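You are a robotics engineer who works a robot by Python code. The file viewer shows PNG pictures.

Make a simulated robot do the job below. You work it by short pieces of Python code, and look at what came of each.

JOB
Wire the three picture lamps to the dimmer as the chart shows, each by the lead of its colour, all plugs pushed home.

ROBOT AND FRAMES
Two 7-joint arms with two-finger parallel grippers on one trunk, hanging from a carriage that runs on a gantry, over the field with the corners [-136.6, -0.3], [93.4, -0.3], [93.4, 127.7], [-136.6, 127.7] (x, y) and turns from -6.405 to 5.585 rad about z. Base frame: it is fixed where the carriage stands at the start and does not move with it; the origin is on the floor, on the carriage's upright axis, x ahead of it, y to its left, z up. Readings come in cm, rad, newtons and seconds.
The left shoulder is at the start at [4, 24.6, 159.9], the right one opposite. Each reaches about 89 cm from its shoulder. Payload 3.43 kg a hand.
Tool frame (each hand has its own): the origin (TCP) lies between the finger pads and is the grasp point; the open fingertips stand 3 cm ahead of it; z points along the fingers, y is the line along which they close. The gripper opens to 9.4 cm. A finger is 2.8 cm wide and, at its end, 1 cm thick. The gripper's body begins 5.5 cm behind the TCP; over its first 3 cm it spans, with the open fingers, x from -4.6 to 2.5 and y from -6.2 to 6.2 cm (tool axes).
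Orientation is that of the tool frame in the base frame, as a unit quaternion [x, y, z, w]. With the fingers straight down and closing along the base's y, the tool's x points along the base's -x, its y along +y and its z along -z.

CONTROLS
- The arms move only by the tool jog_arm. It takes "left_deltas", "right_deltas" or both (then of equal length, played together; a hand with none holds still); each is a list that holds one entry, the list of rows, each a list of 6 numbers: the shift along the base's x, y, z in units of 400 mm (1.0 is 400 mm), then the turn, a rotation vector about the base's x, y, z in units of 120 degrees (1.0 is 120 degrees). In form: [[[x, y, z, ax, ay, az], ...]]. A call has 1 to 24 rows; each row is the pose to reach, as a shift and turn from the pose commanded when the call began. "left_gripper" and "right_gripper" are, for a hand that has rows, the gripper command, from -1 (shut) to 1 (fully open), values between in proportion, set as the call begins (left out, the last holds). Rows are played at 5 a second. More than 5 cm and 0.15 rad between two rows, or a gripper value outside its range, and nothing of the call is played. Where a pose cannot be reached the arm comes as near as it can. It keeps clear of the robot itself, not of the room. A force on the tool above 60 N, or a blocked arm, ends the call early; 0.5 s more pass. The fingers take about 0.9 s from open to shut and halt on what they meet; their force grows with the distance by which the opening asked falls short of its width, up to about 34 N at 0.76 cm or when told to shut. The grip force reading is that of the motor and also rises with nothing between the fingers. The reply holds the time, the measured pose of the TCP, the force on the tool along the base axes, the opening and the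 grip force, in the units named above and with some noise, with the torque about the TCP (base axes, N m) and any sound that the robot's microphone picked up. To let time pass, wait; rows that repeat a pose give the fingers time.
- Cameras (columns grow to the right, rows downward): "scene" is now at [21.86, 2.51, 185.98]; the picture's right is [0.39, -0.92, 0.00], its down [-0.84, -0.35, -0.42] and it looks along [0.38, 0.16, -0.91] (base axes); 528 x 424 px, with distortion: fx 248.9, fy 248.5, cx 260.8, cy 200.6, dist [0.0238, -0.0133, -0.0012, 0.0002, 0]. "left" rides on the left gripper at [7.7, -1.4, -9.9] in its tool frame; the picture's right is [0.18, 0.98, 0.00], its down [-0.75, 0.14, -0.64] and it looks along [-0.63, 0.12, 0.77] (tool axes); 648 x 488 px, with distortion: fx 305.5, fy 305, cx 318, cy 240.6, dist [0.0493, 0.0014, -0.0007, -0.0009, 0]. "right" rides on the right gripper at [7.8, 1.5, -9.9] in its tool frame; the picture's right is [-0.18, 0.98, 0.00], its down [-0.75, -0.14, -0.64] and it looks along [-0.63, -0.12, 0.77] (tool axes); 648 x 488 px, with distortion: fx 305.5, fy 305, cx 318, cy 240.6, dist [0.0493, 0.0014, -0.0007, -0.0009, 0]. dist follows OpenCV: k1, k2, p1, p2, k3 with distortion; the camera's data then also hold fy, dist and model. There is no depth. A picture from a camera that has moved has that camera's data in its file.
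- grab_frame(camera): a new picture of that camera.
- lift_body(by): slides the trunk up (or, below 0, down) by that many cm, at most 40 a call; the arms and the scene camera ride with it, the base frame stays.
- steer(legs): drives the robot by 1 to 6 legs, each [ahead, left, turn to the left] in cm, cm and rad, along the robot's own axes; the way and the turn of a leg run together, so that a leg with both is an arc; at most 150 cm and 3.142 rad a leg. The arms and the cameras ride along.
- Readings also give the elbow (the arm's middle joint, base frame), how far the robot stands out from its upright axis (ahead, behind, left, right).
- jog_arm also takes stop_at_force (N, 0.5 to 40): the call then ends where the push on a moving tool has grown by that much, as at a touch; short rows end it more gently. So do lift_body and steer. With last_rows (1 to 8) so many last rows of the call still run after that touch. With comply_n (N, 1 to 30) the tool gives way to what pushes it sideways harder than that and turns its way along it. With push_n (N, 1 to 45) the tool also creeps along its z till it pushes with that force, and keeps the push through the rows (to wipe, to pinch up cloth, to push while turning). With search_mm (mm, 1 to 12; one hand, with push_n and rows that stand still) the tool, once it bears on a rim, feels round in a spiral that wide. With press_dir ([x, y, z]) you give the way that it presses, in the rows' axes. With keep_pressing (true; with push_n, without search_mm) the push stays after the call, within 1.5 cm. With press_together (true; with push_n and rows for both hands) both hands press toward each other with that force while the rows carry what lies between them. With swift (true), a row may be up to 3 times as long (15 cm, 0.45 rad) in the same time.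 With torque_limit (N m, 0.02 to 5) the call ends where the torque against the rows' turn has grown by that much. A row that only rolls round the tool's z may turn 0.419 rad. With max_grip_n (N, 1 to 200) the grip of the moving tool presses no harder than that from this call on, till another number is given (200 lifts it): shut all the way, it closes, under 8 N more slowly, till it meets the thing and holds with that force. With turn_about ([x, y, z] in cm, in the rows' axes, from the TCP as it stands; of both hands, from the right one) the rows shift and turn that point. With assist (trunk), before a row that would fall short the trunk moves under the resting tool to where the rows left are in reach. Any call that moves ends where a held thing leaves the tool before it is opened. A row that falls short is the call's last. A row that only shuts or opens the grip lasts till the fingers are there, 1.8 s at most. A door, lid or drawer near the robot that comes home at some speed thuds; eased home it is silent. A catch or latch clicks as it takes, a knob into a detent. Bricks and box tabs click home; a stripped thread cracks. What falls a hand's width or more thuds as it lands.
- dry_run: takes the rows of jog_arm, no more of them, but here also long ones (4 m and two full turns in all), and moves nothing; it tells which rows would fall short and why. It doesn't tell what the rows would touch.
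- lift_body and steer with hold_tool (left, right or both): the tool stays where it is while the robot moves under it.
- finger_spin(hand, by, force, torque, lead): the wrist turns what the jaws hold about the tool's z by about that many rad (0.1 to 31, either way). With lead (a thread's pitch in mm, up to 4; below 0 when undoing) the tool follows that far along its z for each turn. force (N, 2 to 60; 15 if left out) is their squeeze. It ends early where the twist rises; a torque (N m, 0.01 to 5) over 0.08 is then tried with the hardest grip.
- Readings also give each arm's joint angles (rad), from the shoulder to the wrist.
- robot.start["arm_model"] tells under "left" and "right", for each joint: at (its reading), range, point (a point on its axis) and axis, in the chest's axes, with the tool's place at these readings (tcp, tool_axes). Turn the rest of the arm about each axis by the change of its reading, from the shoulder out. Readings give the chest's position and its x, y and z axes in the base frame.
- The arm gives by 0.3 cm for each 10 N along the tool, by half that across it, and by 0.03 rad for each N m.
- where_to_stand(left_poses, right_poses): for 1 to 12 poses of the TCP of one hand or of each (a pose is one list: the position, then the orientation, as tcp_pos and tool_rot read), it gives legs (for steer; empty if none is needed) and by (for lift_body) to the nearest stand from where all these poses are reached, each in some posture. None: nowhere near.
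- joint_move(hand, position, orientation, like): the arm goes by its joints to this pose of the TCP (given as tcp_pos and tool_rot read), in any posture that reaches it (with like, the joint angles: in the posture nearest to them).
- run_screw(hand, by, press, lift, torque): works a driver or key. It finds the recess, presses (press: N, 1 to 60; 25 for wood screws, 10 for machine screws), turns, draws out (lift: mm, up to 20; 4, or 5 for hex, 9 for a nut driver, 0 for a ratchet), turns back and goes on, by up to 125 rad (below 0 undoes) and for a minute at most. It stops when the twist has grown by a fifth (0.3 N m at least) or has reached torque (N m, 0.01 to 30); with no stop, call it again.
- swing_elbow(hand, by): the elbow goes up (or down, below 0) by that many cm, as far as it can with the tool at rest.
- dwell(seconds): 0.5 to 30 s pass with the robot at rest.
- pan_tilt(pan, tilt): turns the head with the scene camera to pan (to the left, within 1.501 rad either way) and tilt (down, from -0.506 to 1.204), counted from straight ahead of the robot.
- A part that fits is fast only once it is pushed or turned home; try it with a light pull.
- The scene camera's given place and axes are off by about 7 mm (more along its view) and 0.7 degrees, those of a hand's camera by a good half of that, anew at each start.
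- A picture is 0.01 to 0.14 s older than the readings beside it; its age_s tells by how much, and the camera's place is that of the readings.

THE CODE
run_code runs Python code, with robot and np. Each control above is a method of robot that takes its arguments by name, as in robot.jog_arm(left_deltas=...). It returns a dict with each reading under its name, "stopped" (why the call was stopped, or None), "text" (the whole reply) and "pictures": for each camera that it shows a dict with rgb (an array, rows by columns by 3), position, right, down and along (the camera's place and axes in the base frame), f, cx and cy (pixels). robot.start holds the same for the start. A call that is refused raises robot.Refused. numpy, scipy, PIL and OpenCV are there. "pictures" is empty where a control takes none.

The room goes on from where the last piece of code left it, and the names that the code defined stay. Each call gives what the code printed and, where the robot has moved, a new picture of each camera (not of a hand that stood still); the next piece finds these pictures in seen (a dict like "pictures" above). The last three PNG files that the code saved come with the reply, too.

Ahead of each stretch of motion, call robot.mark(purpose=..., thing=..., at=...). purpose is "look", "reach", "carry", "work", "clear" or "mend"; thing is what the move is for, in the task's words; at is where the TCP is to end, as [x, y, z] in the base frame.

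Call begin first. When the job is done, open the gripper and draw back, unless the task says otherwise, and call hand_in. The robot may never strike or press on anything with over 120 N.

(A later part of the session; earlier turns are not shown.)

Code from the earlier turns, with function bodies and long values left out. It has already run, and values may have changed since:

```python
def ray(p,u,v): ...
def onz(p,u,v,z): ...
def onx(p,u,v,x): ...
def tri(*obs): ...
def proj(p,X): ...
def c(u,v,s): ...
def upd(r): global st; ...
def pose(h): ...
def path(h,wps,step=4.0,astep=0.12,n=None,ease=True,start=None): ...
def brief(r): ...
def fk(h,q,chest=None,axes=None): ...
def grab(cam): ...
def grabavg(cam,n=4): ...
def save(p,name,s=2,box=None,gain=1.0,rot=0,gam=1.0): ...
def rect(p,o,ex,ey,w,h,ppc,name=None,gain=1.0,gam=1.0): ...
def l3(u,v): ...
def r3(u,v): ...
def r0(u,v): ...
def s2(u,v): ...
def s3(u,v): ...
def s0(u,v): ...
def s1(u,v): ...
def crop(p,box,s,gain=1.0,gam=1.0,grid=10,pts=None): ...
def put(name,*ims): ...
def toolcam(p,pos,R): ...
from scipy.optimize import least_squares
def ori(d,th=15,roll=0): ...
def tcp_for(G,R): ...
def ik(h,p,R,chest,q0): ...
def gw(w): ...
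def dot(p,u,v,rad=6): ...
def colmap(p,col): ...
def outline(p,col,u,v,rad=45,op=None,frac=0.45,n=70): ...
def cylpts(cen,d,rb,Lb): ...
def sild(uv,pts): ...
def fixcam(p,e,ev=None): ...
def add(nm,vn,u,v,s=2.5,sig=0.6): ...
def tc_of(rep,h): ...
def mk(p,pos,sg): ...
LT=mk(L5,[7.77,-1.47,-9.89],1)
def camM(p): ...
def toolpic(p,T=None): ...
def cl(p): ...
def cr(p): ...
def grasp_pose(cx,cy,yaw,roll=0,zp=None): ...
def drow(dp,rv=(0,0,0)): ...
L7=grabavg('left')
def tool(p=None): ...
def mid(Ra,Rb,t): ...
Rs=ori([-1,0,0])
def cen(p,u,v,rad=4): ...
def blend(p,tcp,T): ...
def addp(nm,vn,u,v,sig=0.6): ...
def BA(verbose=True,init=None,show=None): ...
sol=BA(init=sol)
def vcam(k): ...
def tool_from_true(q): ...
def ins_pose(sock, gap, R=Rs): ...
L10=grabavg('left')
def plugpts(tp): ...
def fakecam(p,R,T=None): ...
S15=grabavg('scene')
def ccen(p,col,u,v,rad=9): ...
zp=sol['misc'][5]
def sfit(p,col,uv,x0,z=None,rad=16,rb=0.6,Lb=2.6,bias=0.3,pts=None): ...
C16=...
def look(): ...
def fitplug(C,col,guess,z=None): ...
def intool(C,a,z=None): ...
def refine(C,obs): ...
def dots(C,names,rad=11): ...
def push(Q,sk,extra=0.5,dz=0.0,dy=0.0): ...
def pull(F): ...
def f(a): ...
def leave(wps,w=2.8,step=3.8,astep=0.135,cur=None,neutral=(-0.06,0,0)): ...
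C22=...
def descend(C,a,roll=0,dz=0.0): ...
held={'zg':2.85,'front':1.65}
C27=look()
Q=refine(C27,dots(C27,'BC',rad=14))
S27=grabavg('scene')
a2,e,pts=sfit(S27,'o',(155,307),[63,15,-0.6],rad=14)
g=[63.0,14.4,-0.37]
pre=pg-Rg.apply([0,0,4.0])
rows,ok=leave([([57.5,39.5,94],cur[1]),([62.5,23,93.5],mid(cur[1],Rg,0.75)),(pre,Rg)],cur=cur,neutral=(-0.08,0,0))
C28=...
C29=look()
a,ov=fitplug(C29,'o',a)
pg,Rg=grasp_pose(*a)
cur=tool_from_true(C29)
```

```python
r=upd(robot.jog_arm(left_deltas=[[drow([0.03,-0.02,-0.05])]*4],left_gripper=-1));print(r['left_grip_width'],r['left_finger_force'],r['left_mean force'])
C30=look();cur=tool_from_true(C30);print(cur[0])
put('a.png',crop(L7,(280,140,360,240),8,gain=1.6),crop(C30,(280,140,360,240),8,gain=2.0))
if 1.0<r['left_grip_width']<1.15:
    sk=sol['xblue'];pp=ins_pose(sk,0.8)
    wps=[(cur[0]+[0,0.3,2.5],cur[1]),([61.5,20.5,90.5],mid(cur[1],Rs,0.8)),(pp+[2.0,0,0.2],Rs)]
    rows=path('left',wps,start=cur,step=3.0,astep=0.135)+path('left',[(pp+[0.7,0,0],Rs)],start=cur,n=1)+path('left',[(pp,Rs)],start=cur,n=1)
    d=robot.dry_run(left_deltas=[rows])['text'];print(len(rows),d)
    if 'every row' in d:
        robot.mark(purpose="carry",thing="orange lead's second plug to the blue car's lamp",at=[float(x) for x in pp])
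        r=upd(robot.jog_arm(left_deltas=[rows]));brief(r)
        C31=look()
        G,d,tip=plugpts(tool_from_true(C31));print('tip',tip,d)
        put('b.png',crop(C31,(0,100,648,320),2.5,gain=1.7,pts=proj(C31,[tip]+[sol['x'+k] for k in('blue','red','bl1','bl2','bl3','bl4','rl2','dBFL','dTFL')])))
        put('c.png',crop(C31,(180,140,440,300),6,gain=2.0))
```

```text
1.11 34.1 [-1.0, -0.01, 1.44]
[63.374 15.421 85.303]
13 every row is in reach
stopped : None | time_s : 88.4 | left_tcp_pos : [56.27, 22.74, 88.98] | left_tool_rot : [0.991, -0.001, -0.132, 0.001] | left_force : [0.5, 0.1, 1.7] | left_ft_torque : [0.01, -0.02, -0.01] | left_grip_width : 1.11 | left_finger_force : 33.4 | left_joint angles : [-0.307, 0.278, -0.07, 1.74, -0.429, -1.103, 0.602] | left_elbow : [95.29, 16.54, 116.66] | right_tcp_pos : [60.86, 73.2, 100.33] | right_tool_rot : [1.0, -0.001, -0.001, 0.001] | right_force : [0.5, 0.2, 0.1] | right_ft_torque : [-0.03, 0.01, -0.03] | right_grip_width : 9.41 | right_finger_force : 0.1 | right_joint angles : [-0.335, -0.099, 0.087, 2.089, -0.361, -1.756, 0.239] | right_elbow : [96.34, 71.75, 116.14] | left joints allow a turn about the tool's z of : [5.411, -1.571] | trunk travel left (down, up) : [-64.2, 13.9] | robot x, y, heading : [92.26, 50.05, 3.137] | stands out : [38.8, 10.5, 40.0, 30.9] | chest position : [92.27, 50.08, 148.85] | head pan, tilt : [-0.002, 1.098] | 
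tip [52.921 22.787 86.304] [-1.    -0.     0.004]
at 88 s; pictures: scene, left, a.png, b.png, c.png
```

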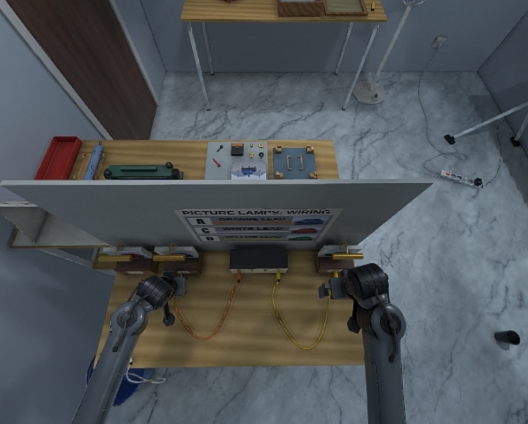

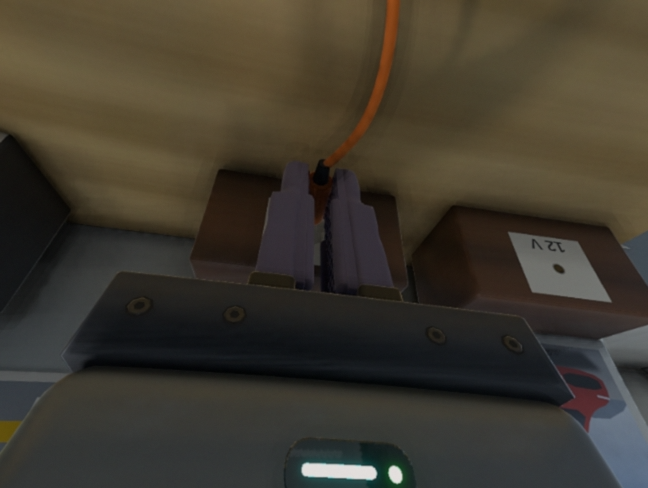

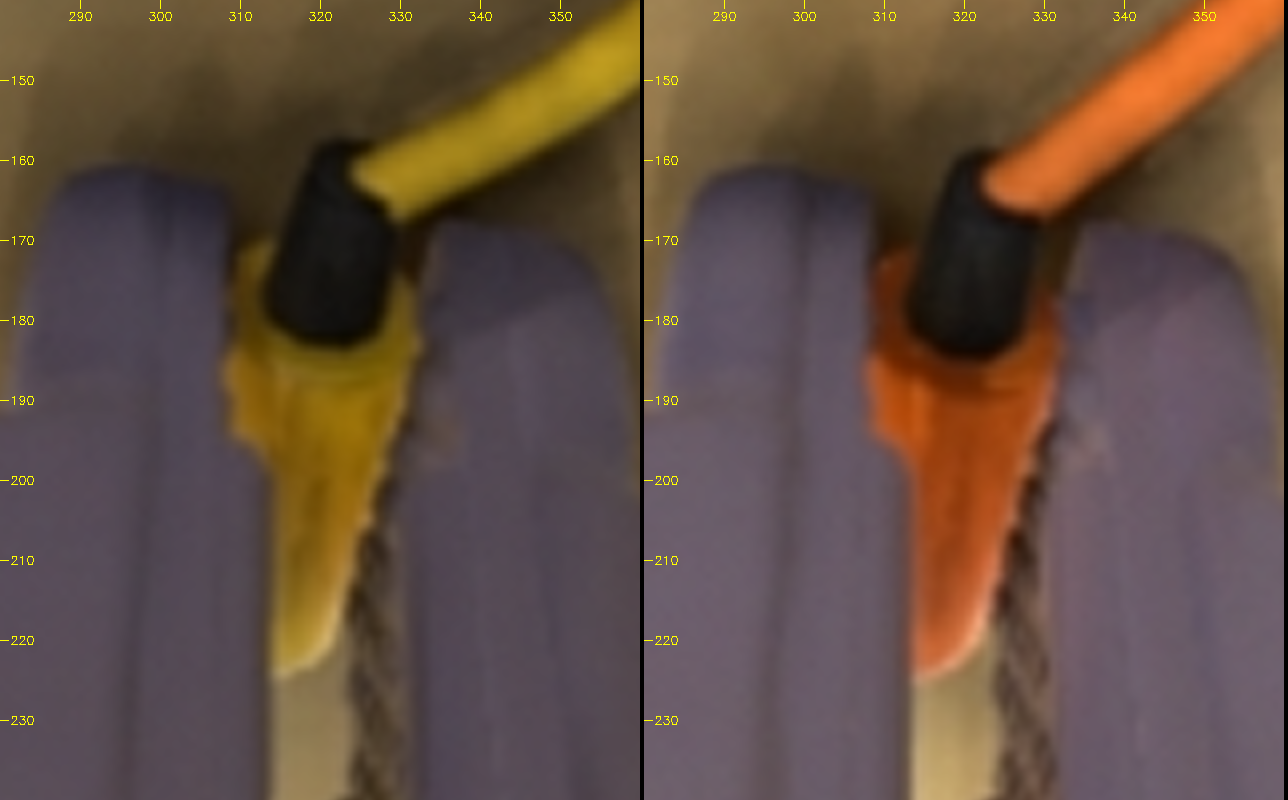

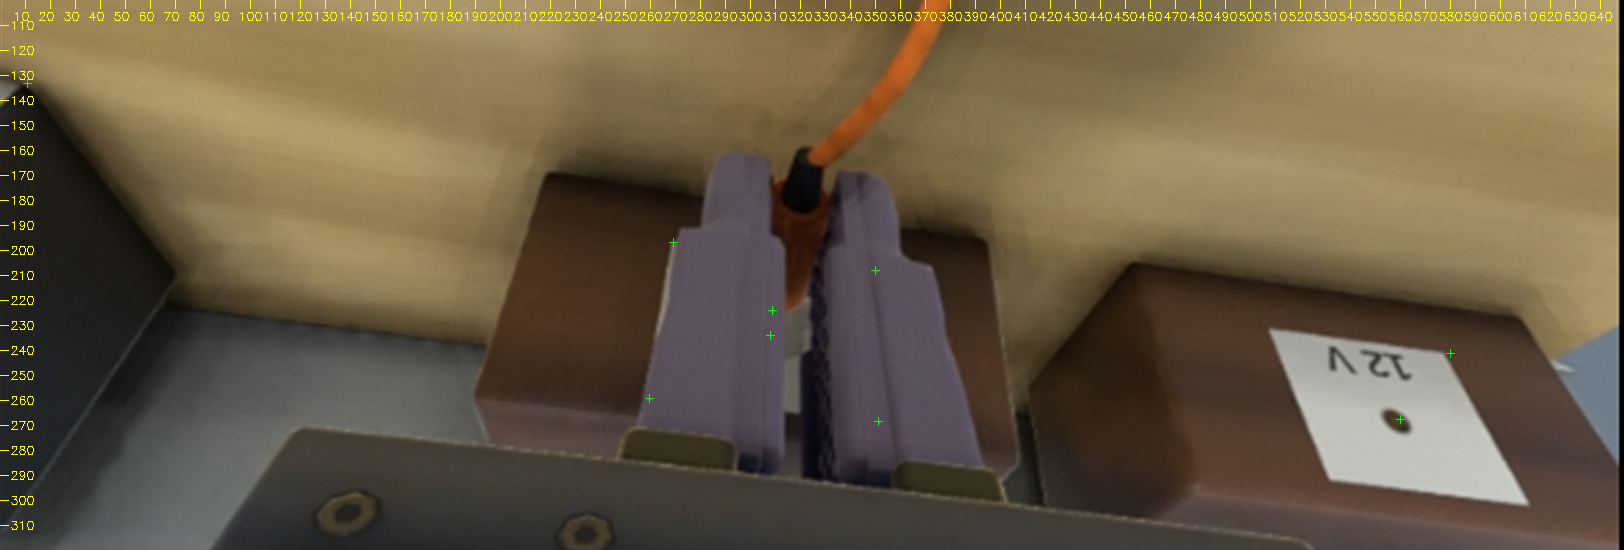

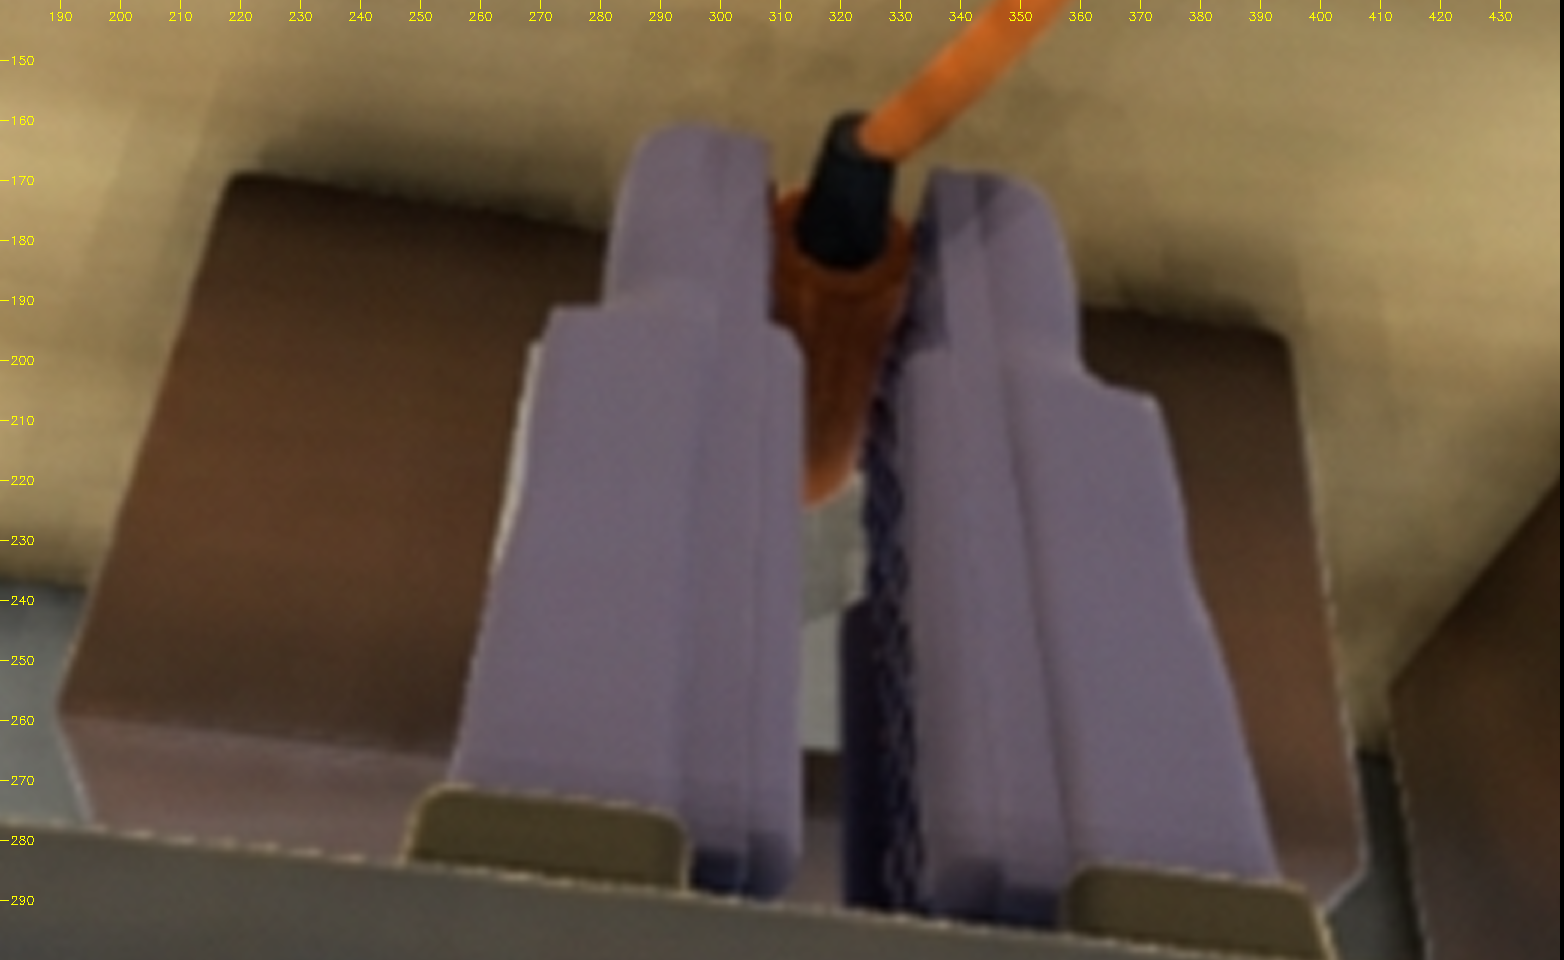

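```python
sv=dict(held);held={'zg':2.85,'front':1.65}
C10=cl(blend(L10,(55.92,76.72,89.19),LT));tp10=plugpts(tool_from_true(C10))[2]
C10['position']=C10['position']+(np.array([sol['face'][0]+0.6,sol['xgreen'][1],sol['xgreen'][2]])-tp10)
OFF=[onx(C10,*uv,51.9)-sol['xgreen'] for uv in [(219.5,164.3),(396.6,191.7),(190.2,254),(409.5,281)]];print(np.array(OFF))
held={'zg':2.85,'front':1.72}
ob=[(sol['xblue']+o,uv,0.6) for o,uv in zip(OFF,[(218,168.5),(394.3,195.7),(189.3,259),(407.7,285)])]+[('bl1',(268.5,197),0.8)]
Q=refine(C31,ob)
print('red seen at',onx(Q,*dot(C31,559,268.5,rad=11),52.06),sol['xred'])
robot.mark(purpose="work",thing="push the orange plug home in the blue car's lamp",at=[54.6,22.7,89.12])
r=push(Q,sk,extra=0.45)
C32=look();print('tip',plugpts(tool_from_true(C32))[2])
put('b.png',crop(C32,(170,110,440,300),5,gain=1.6))
```

```text
[[-0.182  5.837 -4.356]
 [-0.182 -5.939 -4.408]
 [-0.182  5.835  2.375]
 [-0.182 -5.908  2.421]]
refine [-0.038 -0.089 -0.08  -0.001 -0.001  0.   ] res [ 0.663 -0.1    0.51  -0.148  0.235 -0.184 -0.46   0.24  -1.238  0.204]
red seen at [52.06   6.71  86.378] [52.081  6.668 86.352]
tip [52.819 22.677 86.217] d [-1.    -0.001  0.003] gap 0.7600121478360435 ey,ez 0.031228796294360706 0.1415115785357699
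stopped None tcp [54.77, 22.71, 89.21] went 1.5 F [7.8, 1.5, 3.8] [7.79, 1.73, 3.81] heard snap w 1.11
tip [51.348 22.664 86.443]
at 91 s; pictures: scene, left, b.png
```

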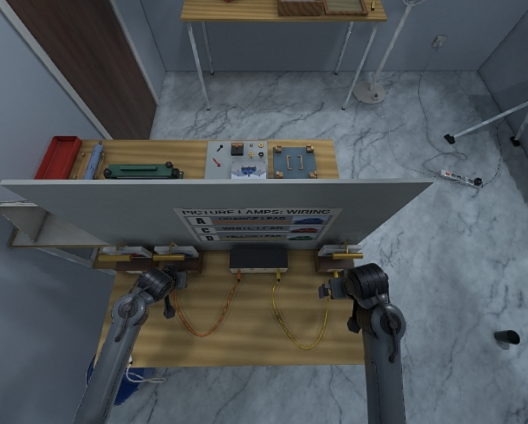

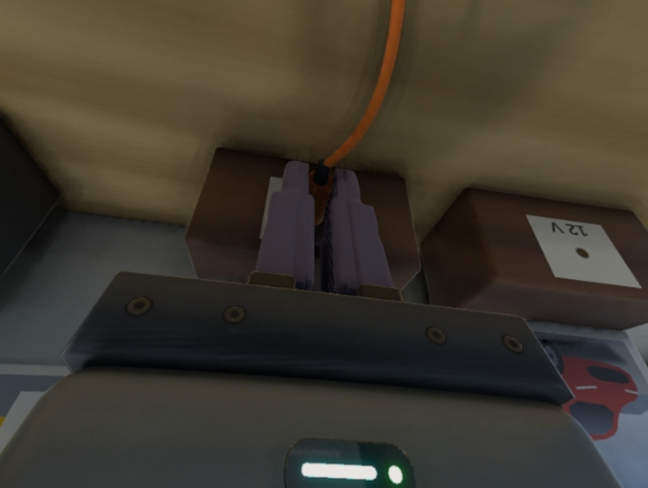

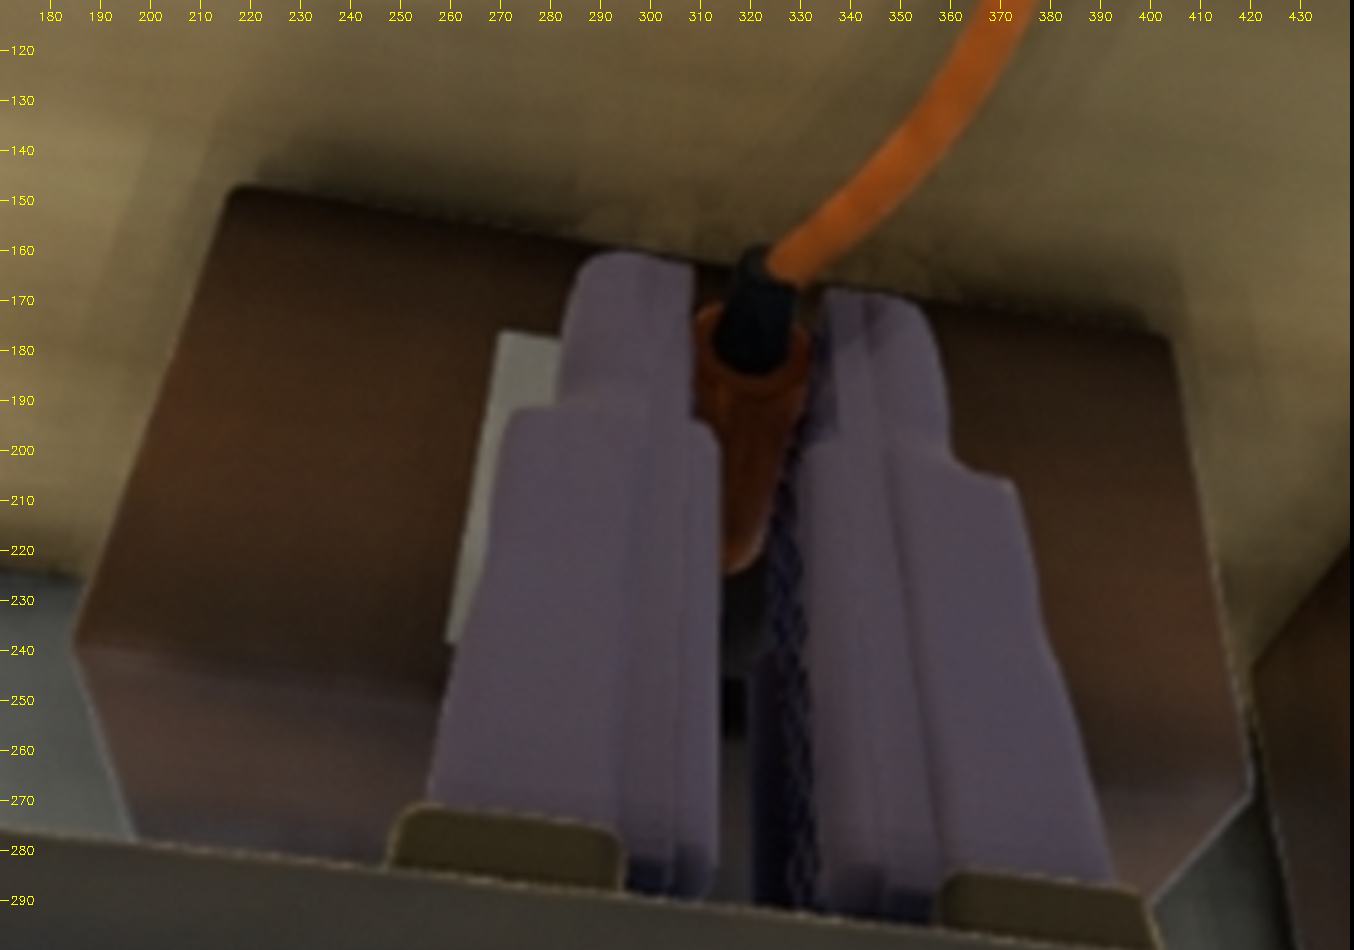

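```python
robot.mark(purpose="work",thing="light pull on the orange plug in the blue car's lamp",at=[54.7,22.7,89.15])
r=pull(9.6)
C33=look();put('c.png',crop(C33,(170,110,440,300),4,gain=1.6))
S33=grabavg('scene',8)
put('a.png',crop(C28,(480,120,648,280),5,gain=1.3),crop(C29,(500,190,648,320),5,gain=1.3))
put('b.png',crop(S27,(95,335,175,400),10,gain=1.3),crop(C22,(555,200,648,290),7,gain=1.3))
```

```text
pull: stopped None tcp [54.8, 22.72, 89.18] F [-2.6, 0.6, -0.6] [-1.27, 0.12, -1.29] heard None
at 92 s; pictures: scene, c.png, a.png, b.png
```

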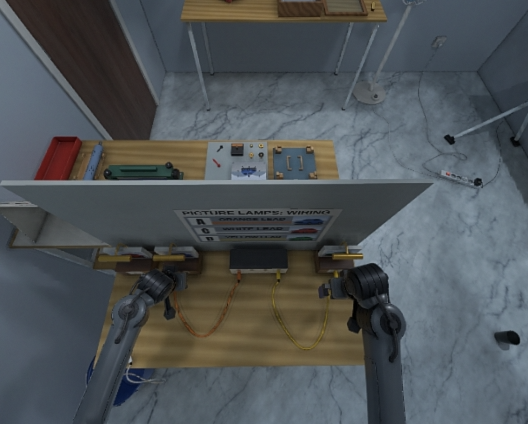

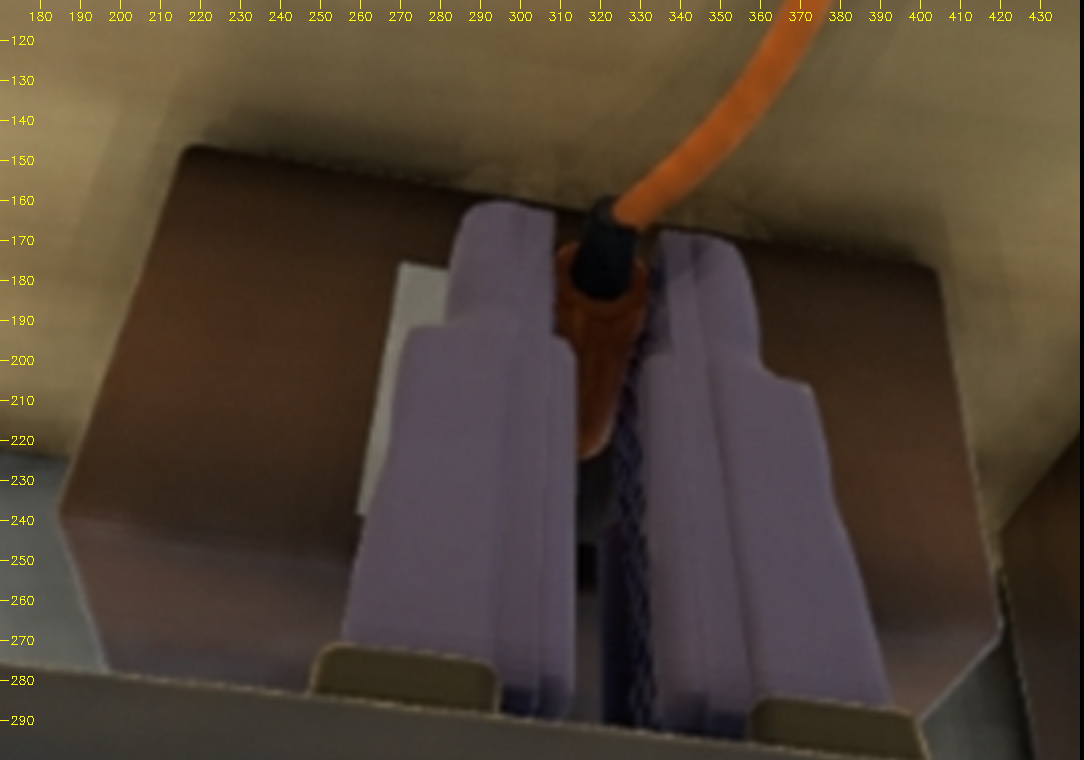

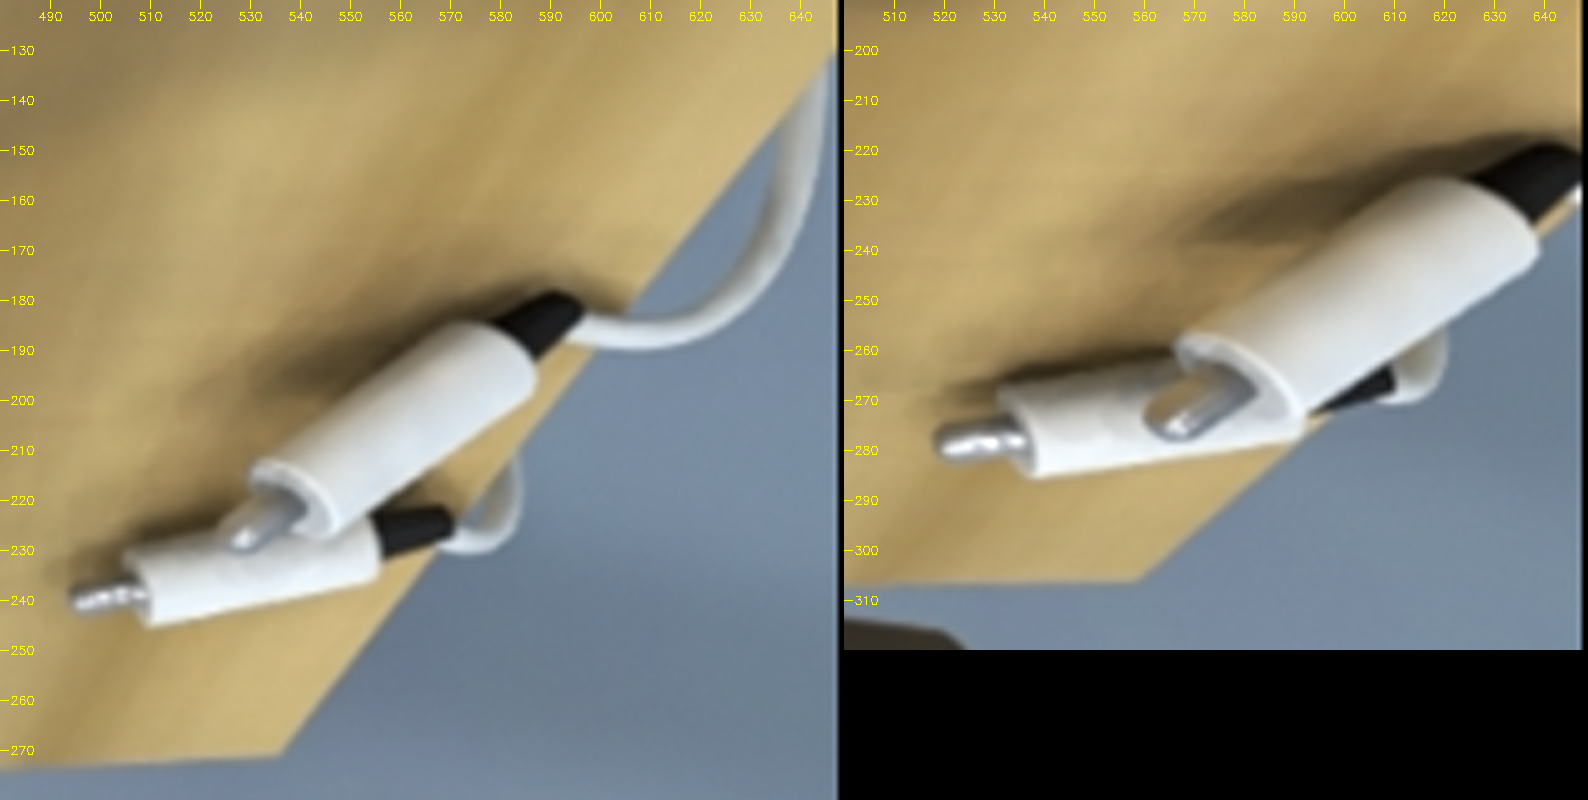

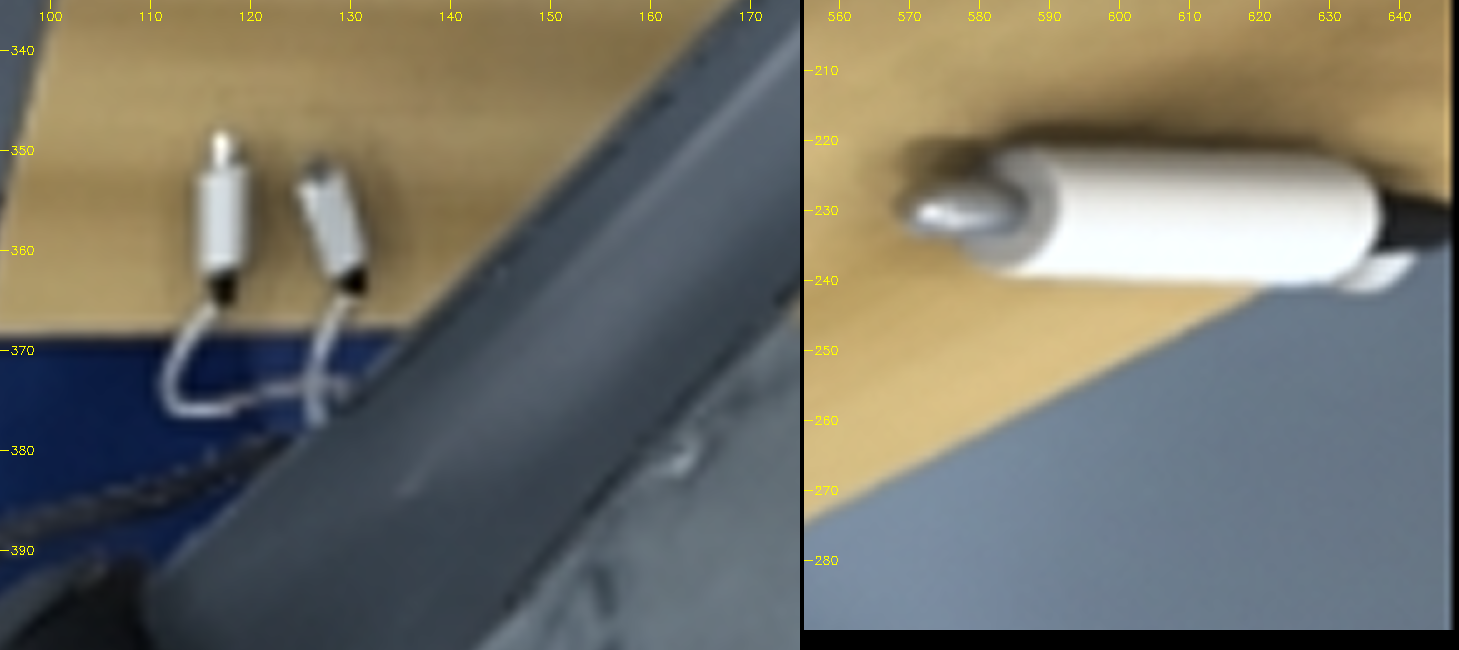

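```python
Sb=dict(S27);Sb['position']=np.array(S27['position'])+[0.07,0.26,0]
wat=tri((C28,494.5,240),(C29,518.5,279),(C22,570.5,230.5),(Sb,117,348));wal=tri((C28,570,225),(C29,609,266),(Sb,117,365.3))
wbt=tri((C28,527,228),(C29,563,274.5),(Sb,126.5,350.8));wbl=tri((C28,594,180.5),(C29,645,221.5),(Sb,130.5,364.3))
for k in (wat,wal,wbt,wbl): print(k)
for t,l in((wat,wal),(wbt,wbl)):
    d=t[0]-l[0];print(np.linalg.norm(d),np.degrees(np.arcsin(d[2]/np.linalg.norm(d))),np.arctan2(d[0],-d[1]))
d=wat[0]-wal[0];yaw=np.arctan2(d[0],-d[1]);cen_=(wat[0]+wal[0])/2
g=[cen_[0],cen_[1],yaw];pg,Rg=grasp_pose(*g);pre=pg-Rg.apply([0,0,4.5]);print(g,pg)
cur=tool_from_true(C33)
rows,ok=leave([([58.5,21,94],cur[1]),([74,9,93.5],mid(cur[1],Rg,0.9)),(pre,Rg)],cur=cur,neutral=(-0.08,0,0))
print(robot.dry_run(left_deltas=[path('left',[([58.5,21,94],cur[1]),([74,9,93.5],Rg),(pre,Rg),(pg,Rg)],start=cur)])['text'])
```

```text
(array([75.025,  4.83 , 82.905]), [0.03, 0.07, 0.11, 0.13])
(array([79.62 ,  5.748, 82.647]), [0.04, 0.02, 0.02])
(array([75.549,  8.523, 84.514]), [0.08, 0.08, 0.15])
(array([79.415,  9.66 , 82.229]), [0.03, 0.02, 0.04])
4.693327622953883 3.152710136950785 -1.3734605714062302
4.632344245700861 29.556626411819032 -1.2847418413211176
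[np.float64(77.32213966967558), np.float64(5.288927169619134), np.float64(-1.3734605714062302)] [78.389  5.502 85.327]
12 every row is in reach
every row is in reach
at 92 s; pictures: scene
```

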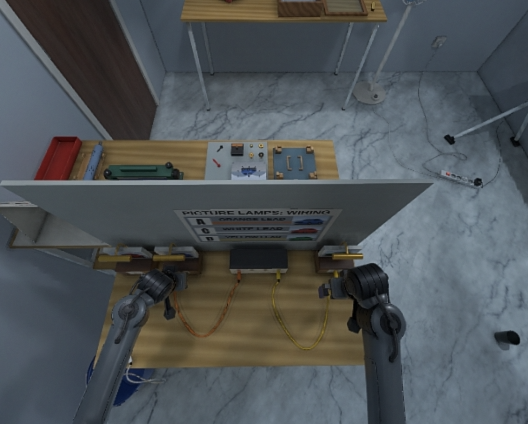

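```python
robot.mark(purpose="reach",thing="white lead's first plug (after letting go of the orange one)",at=[float(x) for x in pg])
r=upd(robot.jog_arm(left_deltas=[rows],left_gripper=gw(2.45)));brief(r)
C34=look()
a,ov=fitplug(C34,'w',g)
put('a.png',crop(C34,(190,80,410,260),6,gain=1.2,pts=ov))
```

```text
stopped : None | time_s : 95.4 | left_tcp_pos : [79.7, 5.73, 89.47] | left_tool_rot : [0.987, 0.098, -0.129, 0.014] | left_force : [0.4, 0.4, -0.2] | left_ft_torque : [-0.02, 0.01, 0.01] | left_grip_width : 2.52 | left_finger_force : 0.0 | left_joint angles : [-0.853, 0.113, 0.585, 1.89, -0.714, -0.721, 0.527] | left_elbow : [111.69, 19.95, 124.89] | right_tcp_pos : [60.83, 73.16, 100.24] | right_tool_rot : [1.0, -0.001, -0.001, 0.001] | right_force : [0.0, -0.2, 0.1] | right_ft_torque : [0.0, 0.03, 0.0] | right_grip_width : 9.41 | right_finger_force : 0.1 | right_joint angles : [-0.335, -0.101, 0.089, 2.089, -0.361, -1.756, 0.239] | right_elbow : [96.34, 71.75, 116.14] | left joints allow a turn about the tool's z of : [4.538, -1.396] | trunk travel left (down, up) : [-64.2, 13.9] | robot x, y, heading : [92.26, 50.05, 3.137] | stands out : [36.2, 27.5, 50.2, 30.9] | chest position : [92.34, 50.01, 148.86] | head pan, tilt : [-0.002, 1.098] | 
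plug [77.187  5.099 -1.356] rms 0.43
at 95 s; pictures: scene, left, a.png
```

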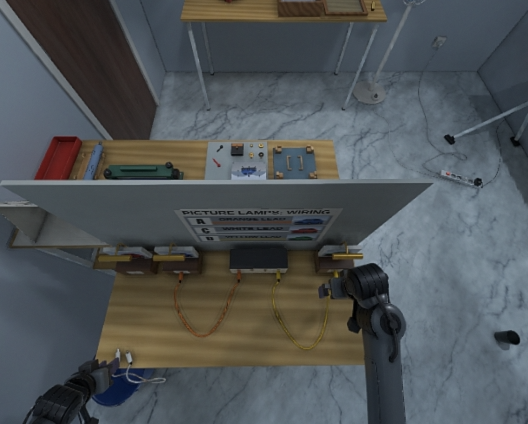

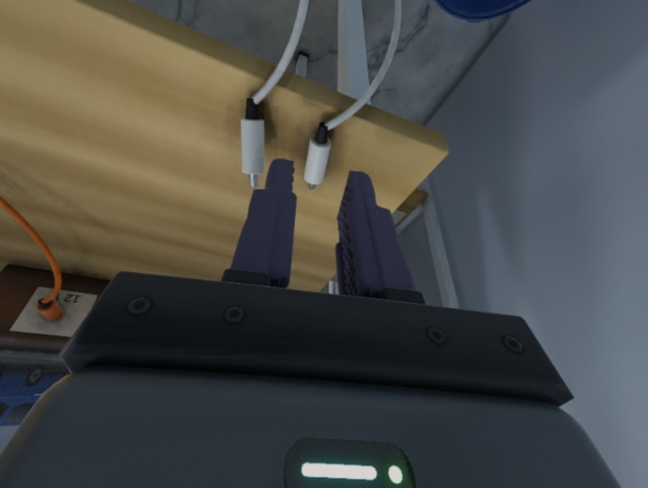

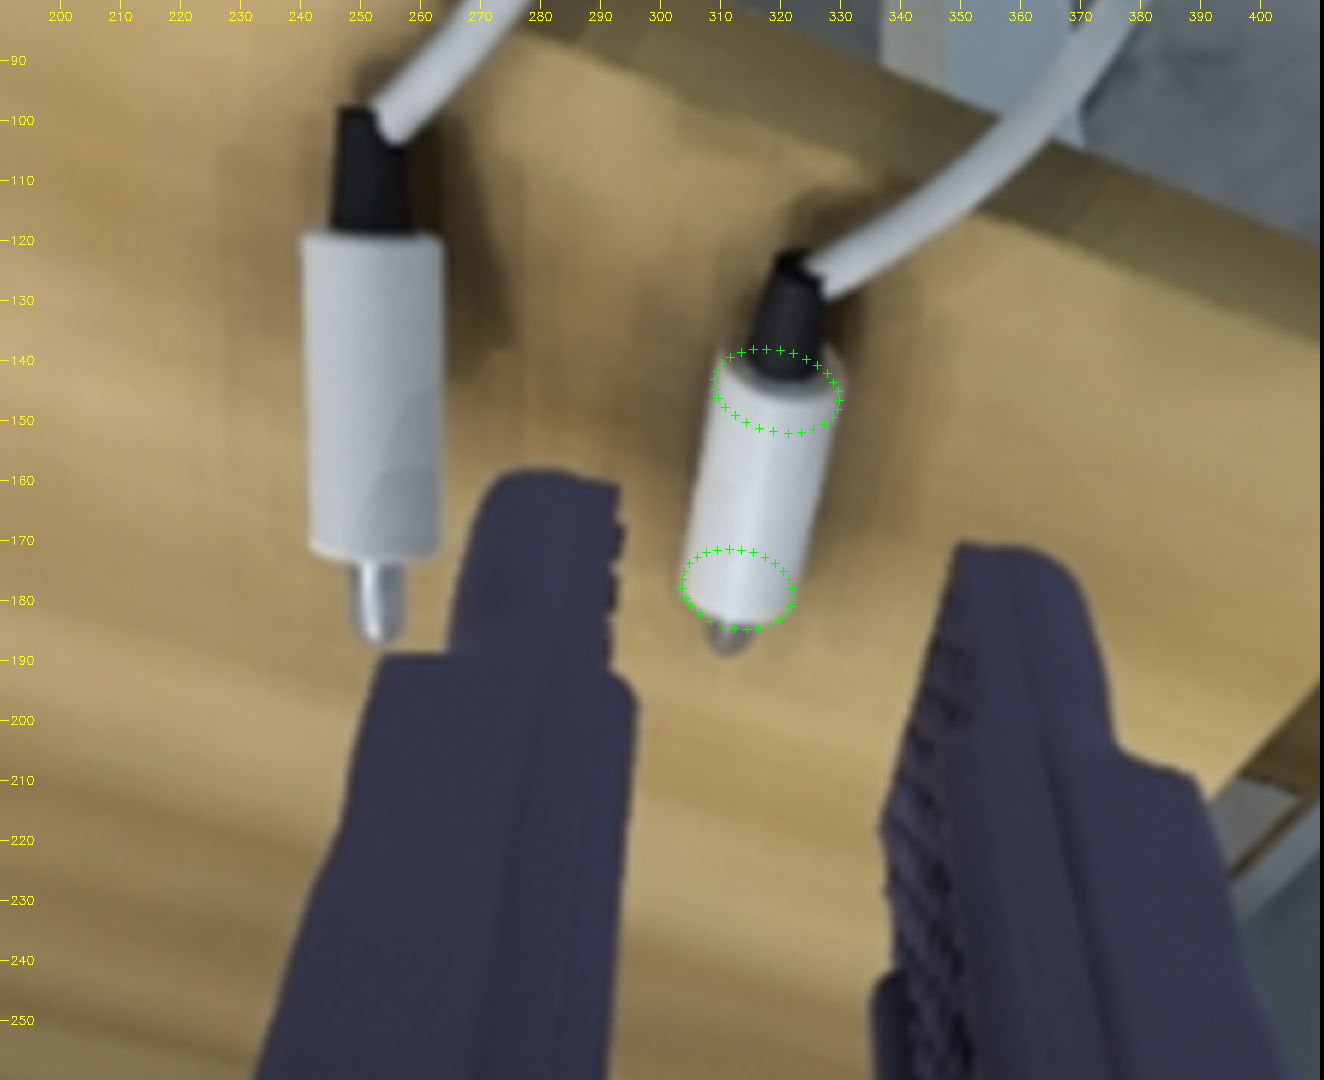

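```python
def dirv(yaw,pit): return np.array([np.sin(yaw)*np.cos(pit),-np.cos(yaw)*np.cos(pit),np.sin(pit)])
def fit3(views,x0,touch=True,TIP=2.2,TAIL=2.33):
    # views: (cam, silhouette pts or None, tip uv or None, tail uv or None); x=(cx,cy,cz,yaw,pitch)
    def f(x,det=False):
        d=dirv(x[3],x[4]);out=[]
        for i,(C,sp,t,l) in enumerate(views):
            ev=np.r_[x[5+3*i:8+3*i],0,0,0];Ci=fixcam(C,np.zeros(6),ev);out.append(ev[:3]/0.1)
            if sp is not None: out.append((sild(proj(Ci,cylpts(x[:3],d,0.61,2.62)),np.array(sp,float)))/0.7)
            if t is not None: out.append((proj(Ci,x[:3]+d*TIP)[0]-t)/1.0)
            if l is not None: out.append((proj(Ci,x[:3]-d*TAIL)[0]-l)/1.0)
        if touch: out.append([(x[2]-1.31*abs(np.sin(x[4]))-0.6*np.cos(x[4])-82.0)/0.05])
        return out if det else np.concatenate(out)
    s=least_squares(f,np.r_[x0,np.zeros(3*len(views))],loss='soft_l1');sd=np.sqrt(np.diag(np.linalg.inv(s.jac.T@s.jac)))
    print('fit',s.x[:3],'yaw',round(s.x[3],3),'pitch deg',np.degrees(s.x[4]).round(1),'+-',np.degrees(sd[4]).round(1),'offs',s.x[5:],'rms',s.fun.std().round(2));return s.x
o22=outline(C22,'w',610,232,rad=45,frac=0.4);o22=o22[(o22[:,0]>592)&(o22[:,0]<630)]
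o34=outline(C34,'w',316,165,rad=40,frac=0.4);o34=o34[o34[:,1]>148]
side28=[(512,245),(530,241),(550,236.5),(507,230.3),(522,227.2)];side29=[(540,285.5),(560,282.3),(585,278),(533,266.8),(555,262.8)]
xa=fit3([(C22,o22,(571.5,230.5),None),(C28,side28,(495,240),(570,225)),(C29,side29,(519,279),(609,266)),(C34,o34,(311,186),(323,125))],[77.3,5.3,82.7,-1.37,0.03])
def show3(C,x,i,box,s):
    Ci=fixcam(C,np.zeros(6),np.r_[x[5+3*i:8+3*i],0,0,0]);d=dirv(x[3],x[4])
    return crop(C,box,s,gain=1.1,pts=proj(Ci,np.vstack([cylpts(x[:3],d,0.61,2.62),x[:3]+d*2.2,x[:3]-d*2.33])))
put('a.png',show3(C22,xa,0,(560,200,648,260),7),show3(C29,xa,2,(510,245,625,300),7))
put('b.png',show3(C34,xa,3,(285,110,350,200),9))
```

```text
fit [77.269  5.241 82.688] yaw -1.357 pitch deg 2.1 +- 0.9 offs [ 1.018 -0.044 -2.883 -0.034  0.01  -0.046 -0.013 -0.044 -0.006 -0.065
  0.101  0.022] rms 13.53
at 95 s; pictures: a.png, b.png
```

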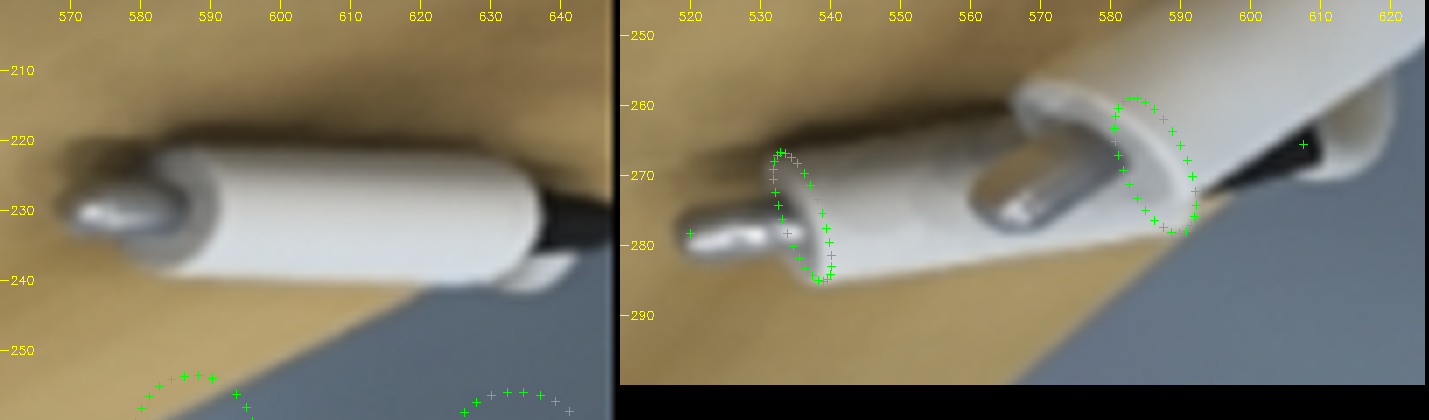

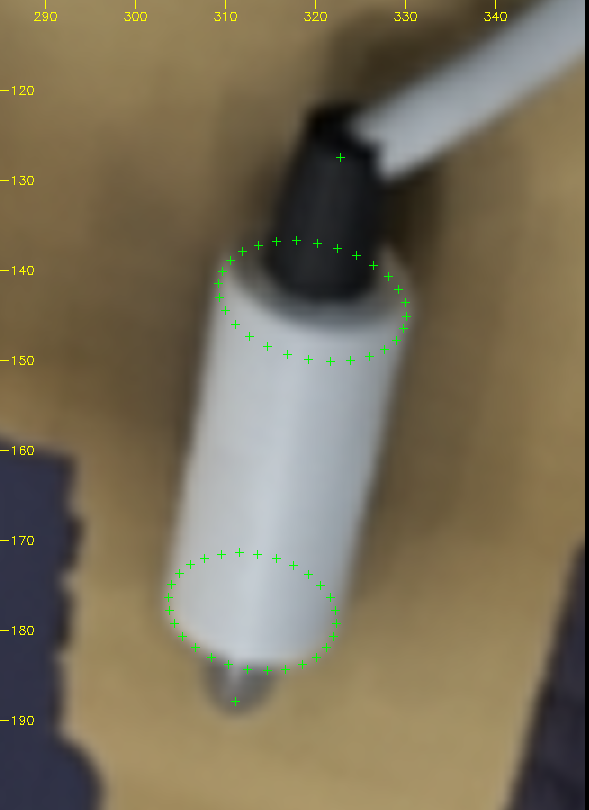

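```python
for C,g0,t,l in ((C28,[62.966,14.282,-0.353],(311,187.3),(322,127.7)),(C16,[69.31,33.368,0.17],(310,192.3),(321.3,136))):
    d=dirv(g0[2],0);cen_=np.array([g0[0],g0[1],zp]);print((onz(C,*t,zp)-cen_)@d,(onz(C,*l,zp)-cen_)@d)
s22=[(592,221),(610,221.3),(628,222),(590,239.3),(610,240),(628,240.3),(637.5,232),(578,232)]
xa=fit3([(C22,s22,(573,230.5),None),(C28,side28,(496,240),(569,225)),(C29,side29,(520,279),(608,266)),(C34,o34,(311,185.8),(322.7,125))],[77.3,5.3,82.7,-1.37,0.03],TIP=2.15,TAIL=2.33)
put('a.png',show3(C22,xa,0,(560,200,648,260),7),show3(C29,xa,2,(510,245,625,300),7))
put('b.png',show3(C34,xa,3,(285,110,350,200),9))
```

```text
2.140570791911465 -2.354662943067134
2.1531280753915234 -2.3378626244101293
fit [77.353  5.224 82.678] yaw -1.359 pitch deg 3.3 +- 0.8 offs [-0.062 -0.129 -0.013  0.03   0.042 -0.019  0.04  -0.021  0.014 -0.013
  0.077 -0.001] rms 0.77
at 95 s; pictures: a.png, b.png
```

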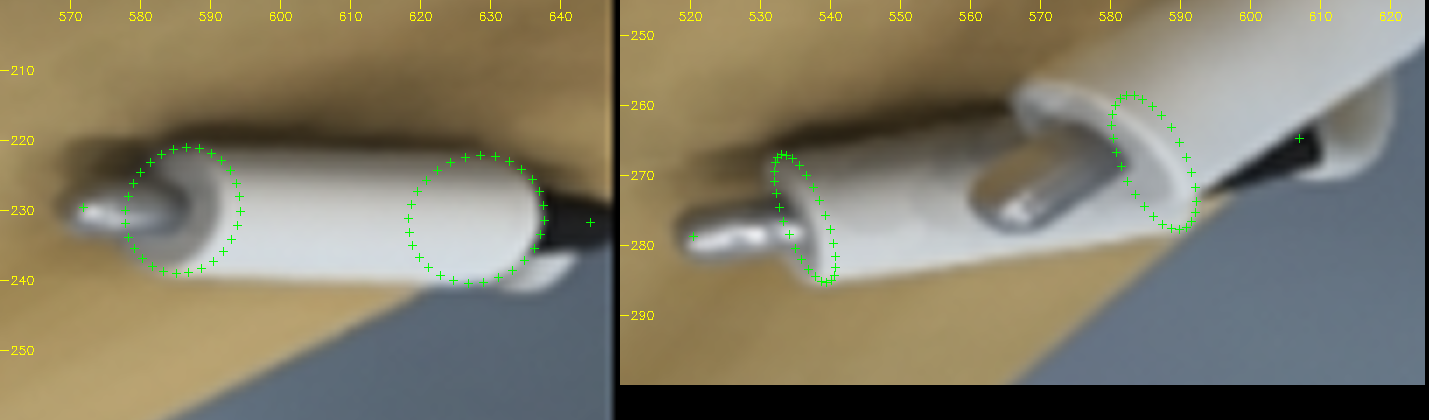

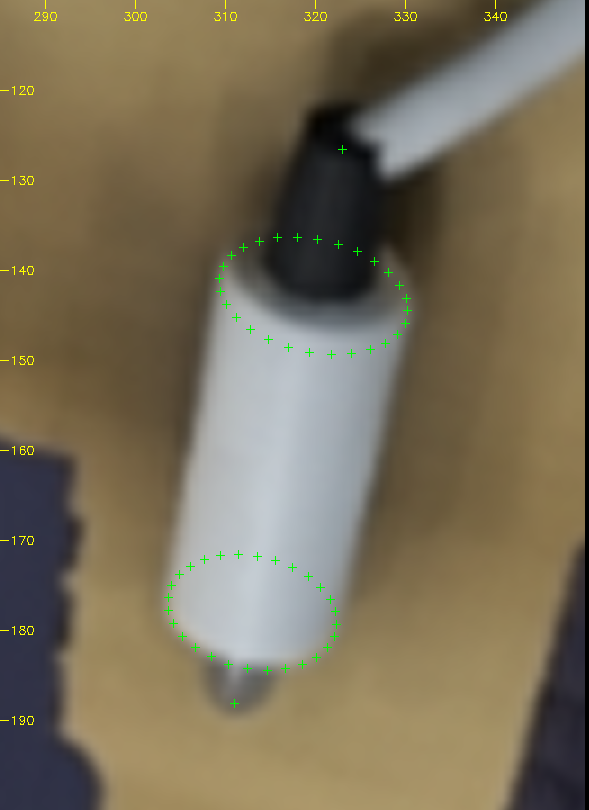

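```python
def grasp3(cen_,yaw,pit,front=1.65,zg=2.85):
    R=ori([np.sin(yaw),-np.cos(yaw),0],15+np.degrees(pit));G=np.array(cen_)-dirv(yaw,pit)*(front-1.3)
    return G-R.apply([0,0,zg]),R
def descend3(cur,pg,Rg,n=2):
    ax=Rg.apply([0,0,1])
    rows=path('left',[(pg-ax*1.5,Rg)],start=cur,n=n)
    for s in (0.55,0.15,0): rows+=path('left',[(pg-ax*s,Rg)],start=cur,n=1)
    r=upd(robot.jog_arm(left_deltas=[rows],stop_at_force=4))
    print('stopped',r['stopped'],'tcp',r['left_tcp_pos'],'aim',pg,'F',r['left_force'],r.get('heard'));return r
Ci=fixcam(C34,np.zeros(6),np.r_[xa[14:17],0,0,0]);cur=tool_from_true(Ci)
pit=np.radians(3.5);cw=xa[:3]-dirv(xa[3],pit)*0.12
pg,Rg=grasp3(cw,xa[3],pit,front=1.70)
descend3(cur,pg,Rg,n=3)
C35=look()
put('a.png',crop(C29,(270,130,370,240),7,gain=1.6),crop(C35,(230,110,370,240),7,gain=1.3))
```

```text
stopped None tcp [78.58, 5.56, 85.3] aim [78.744  5.524 85.349] F [0.1, -0.1, -0.2] None
at 98 s; pictures: scene, left, a.png
```

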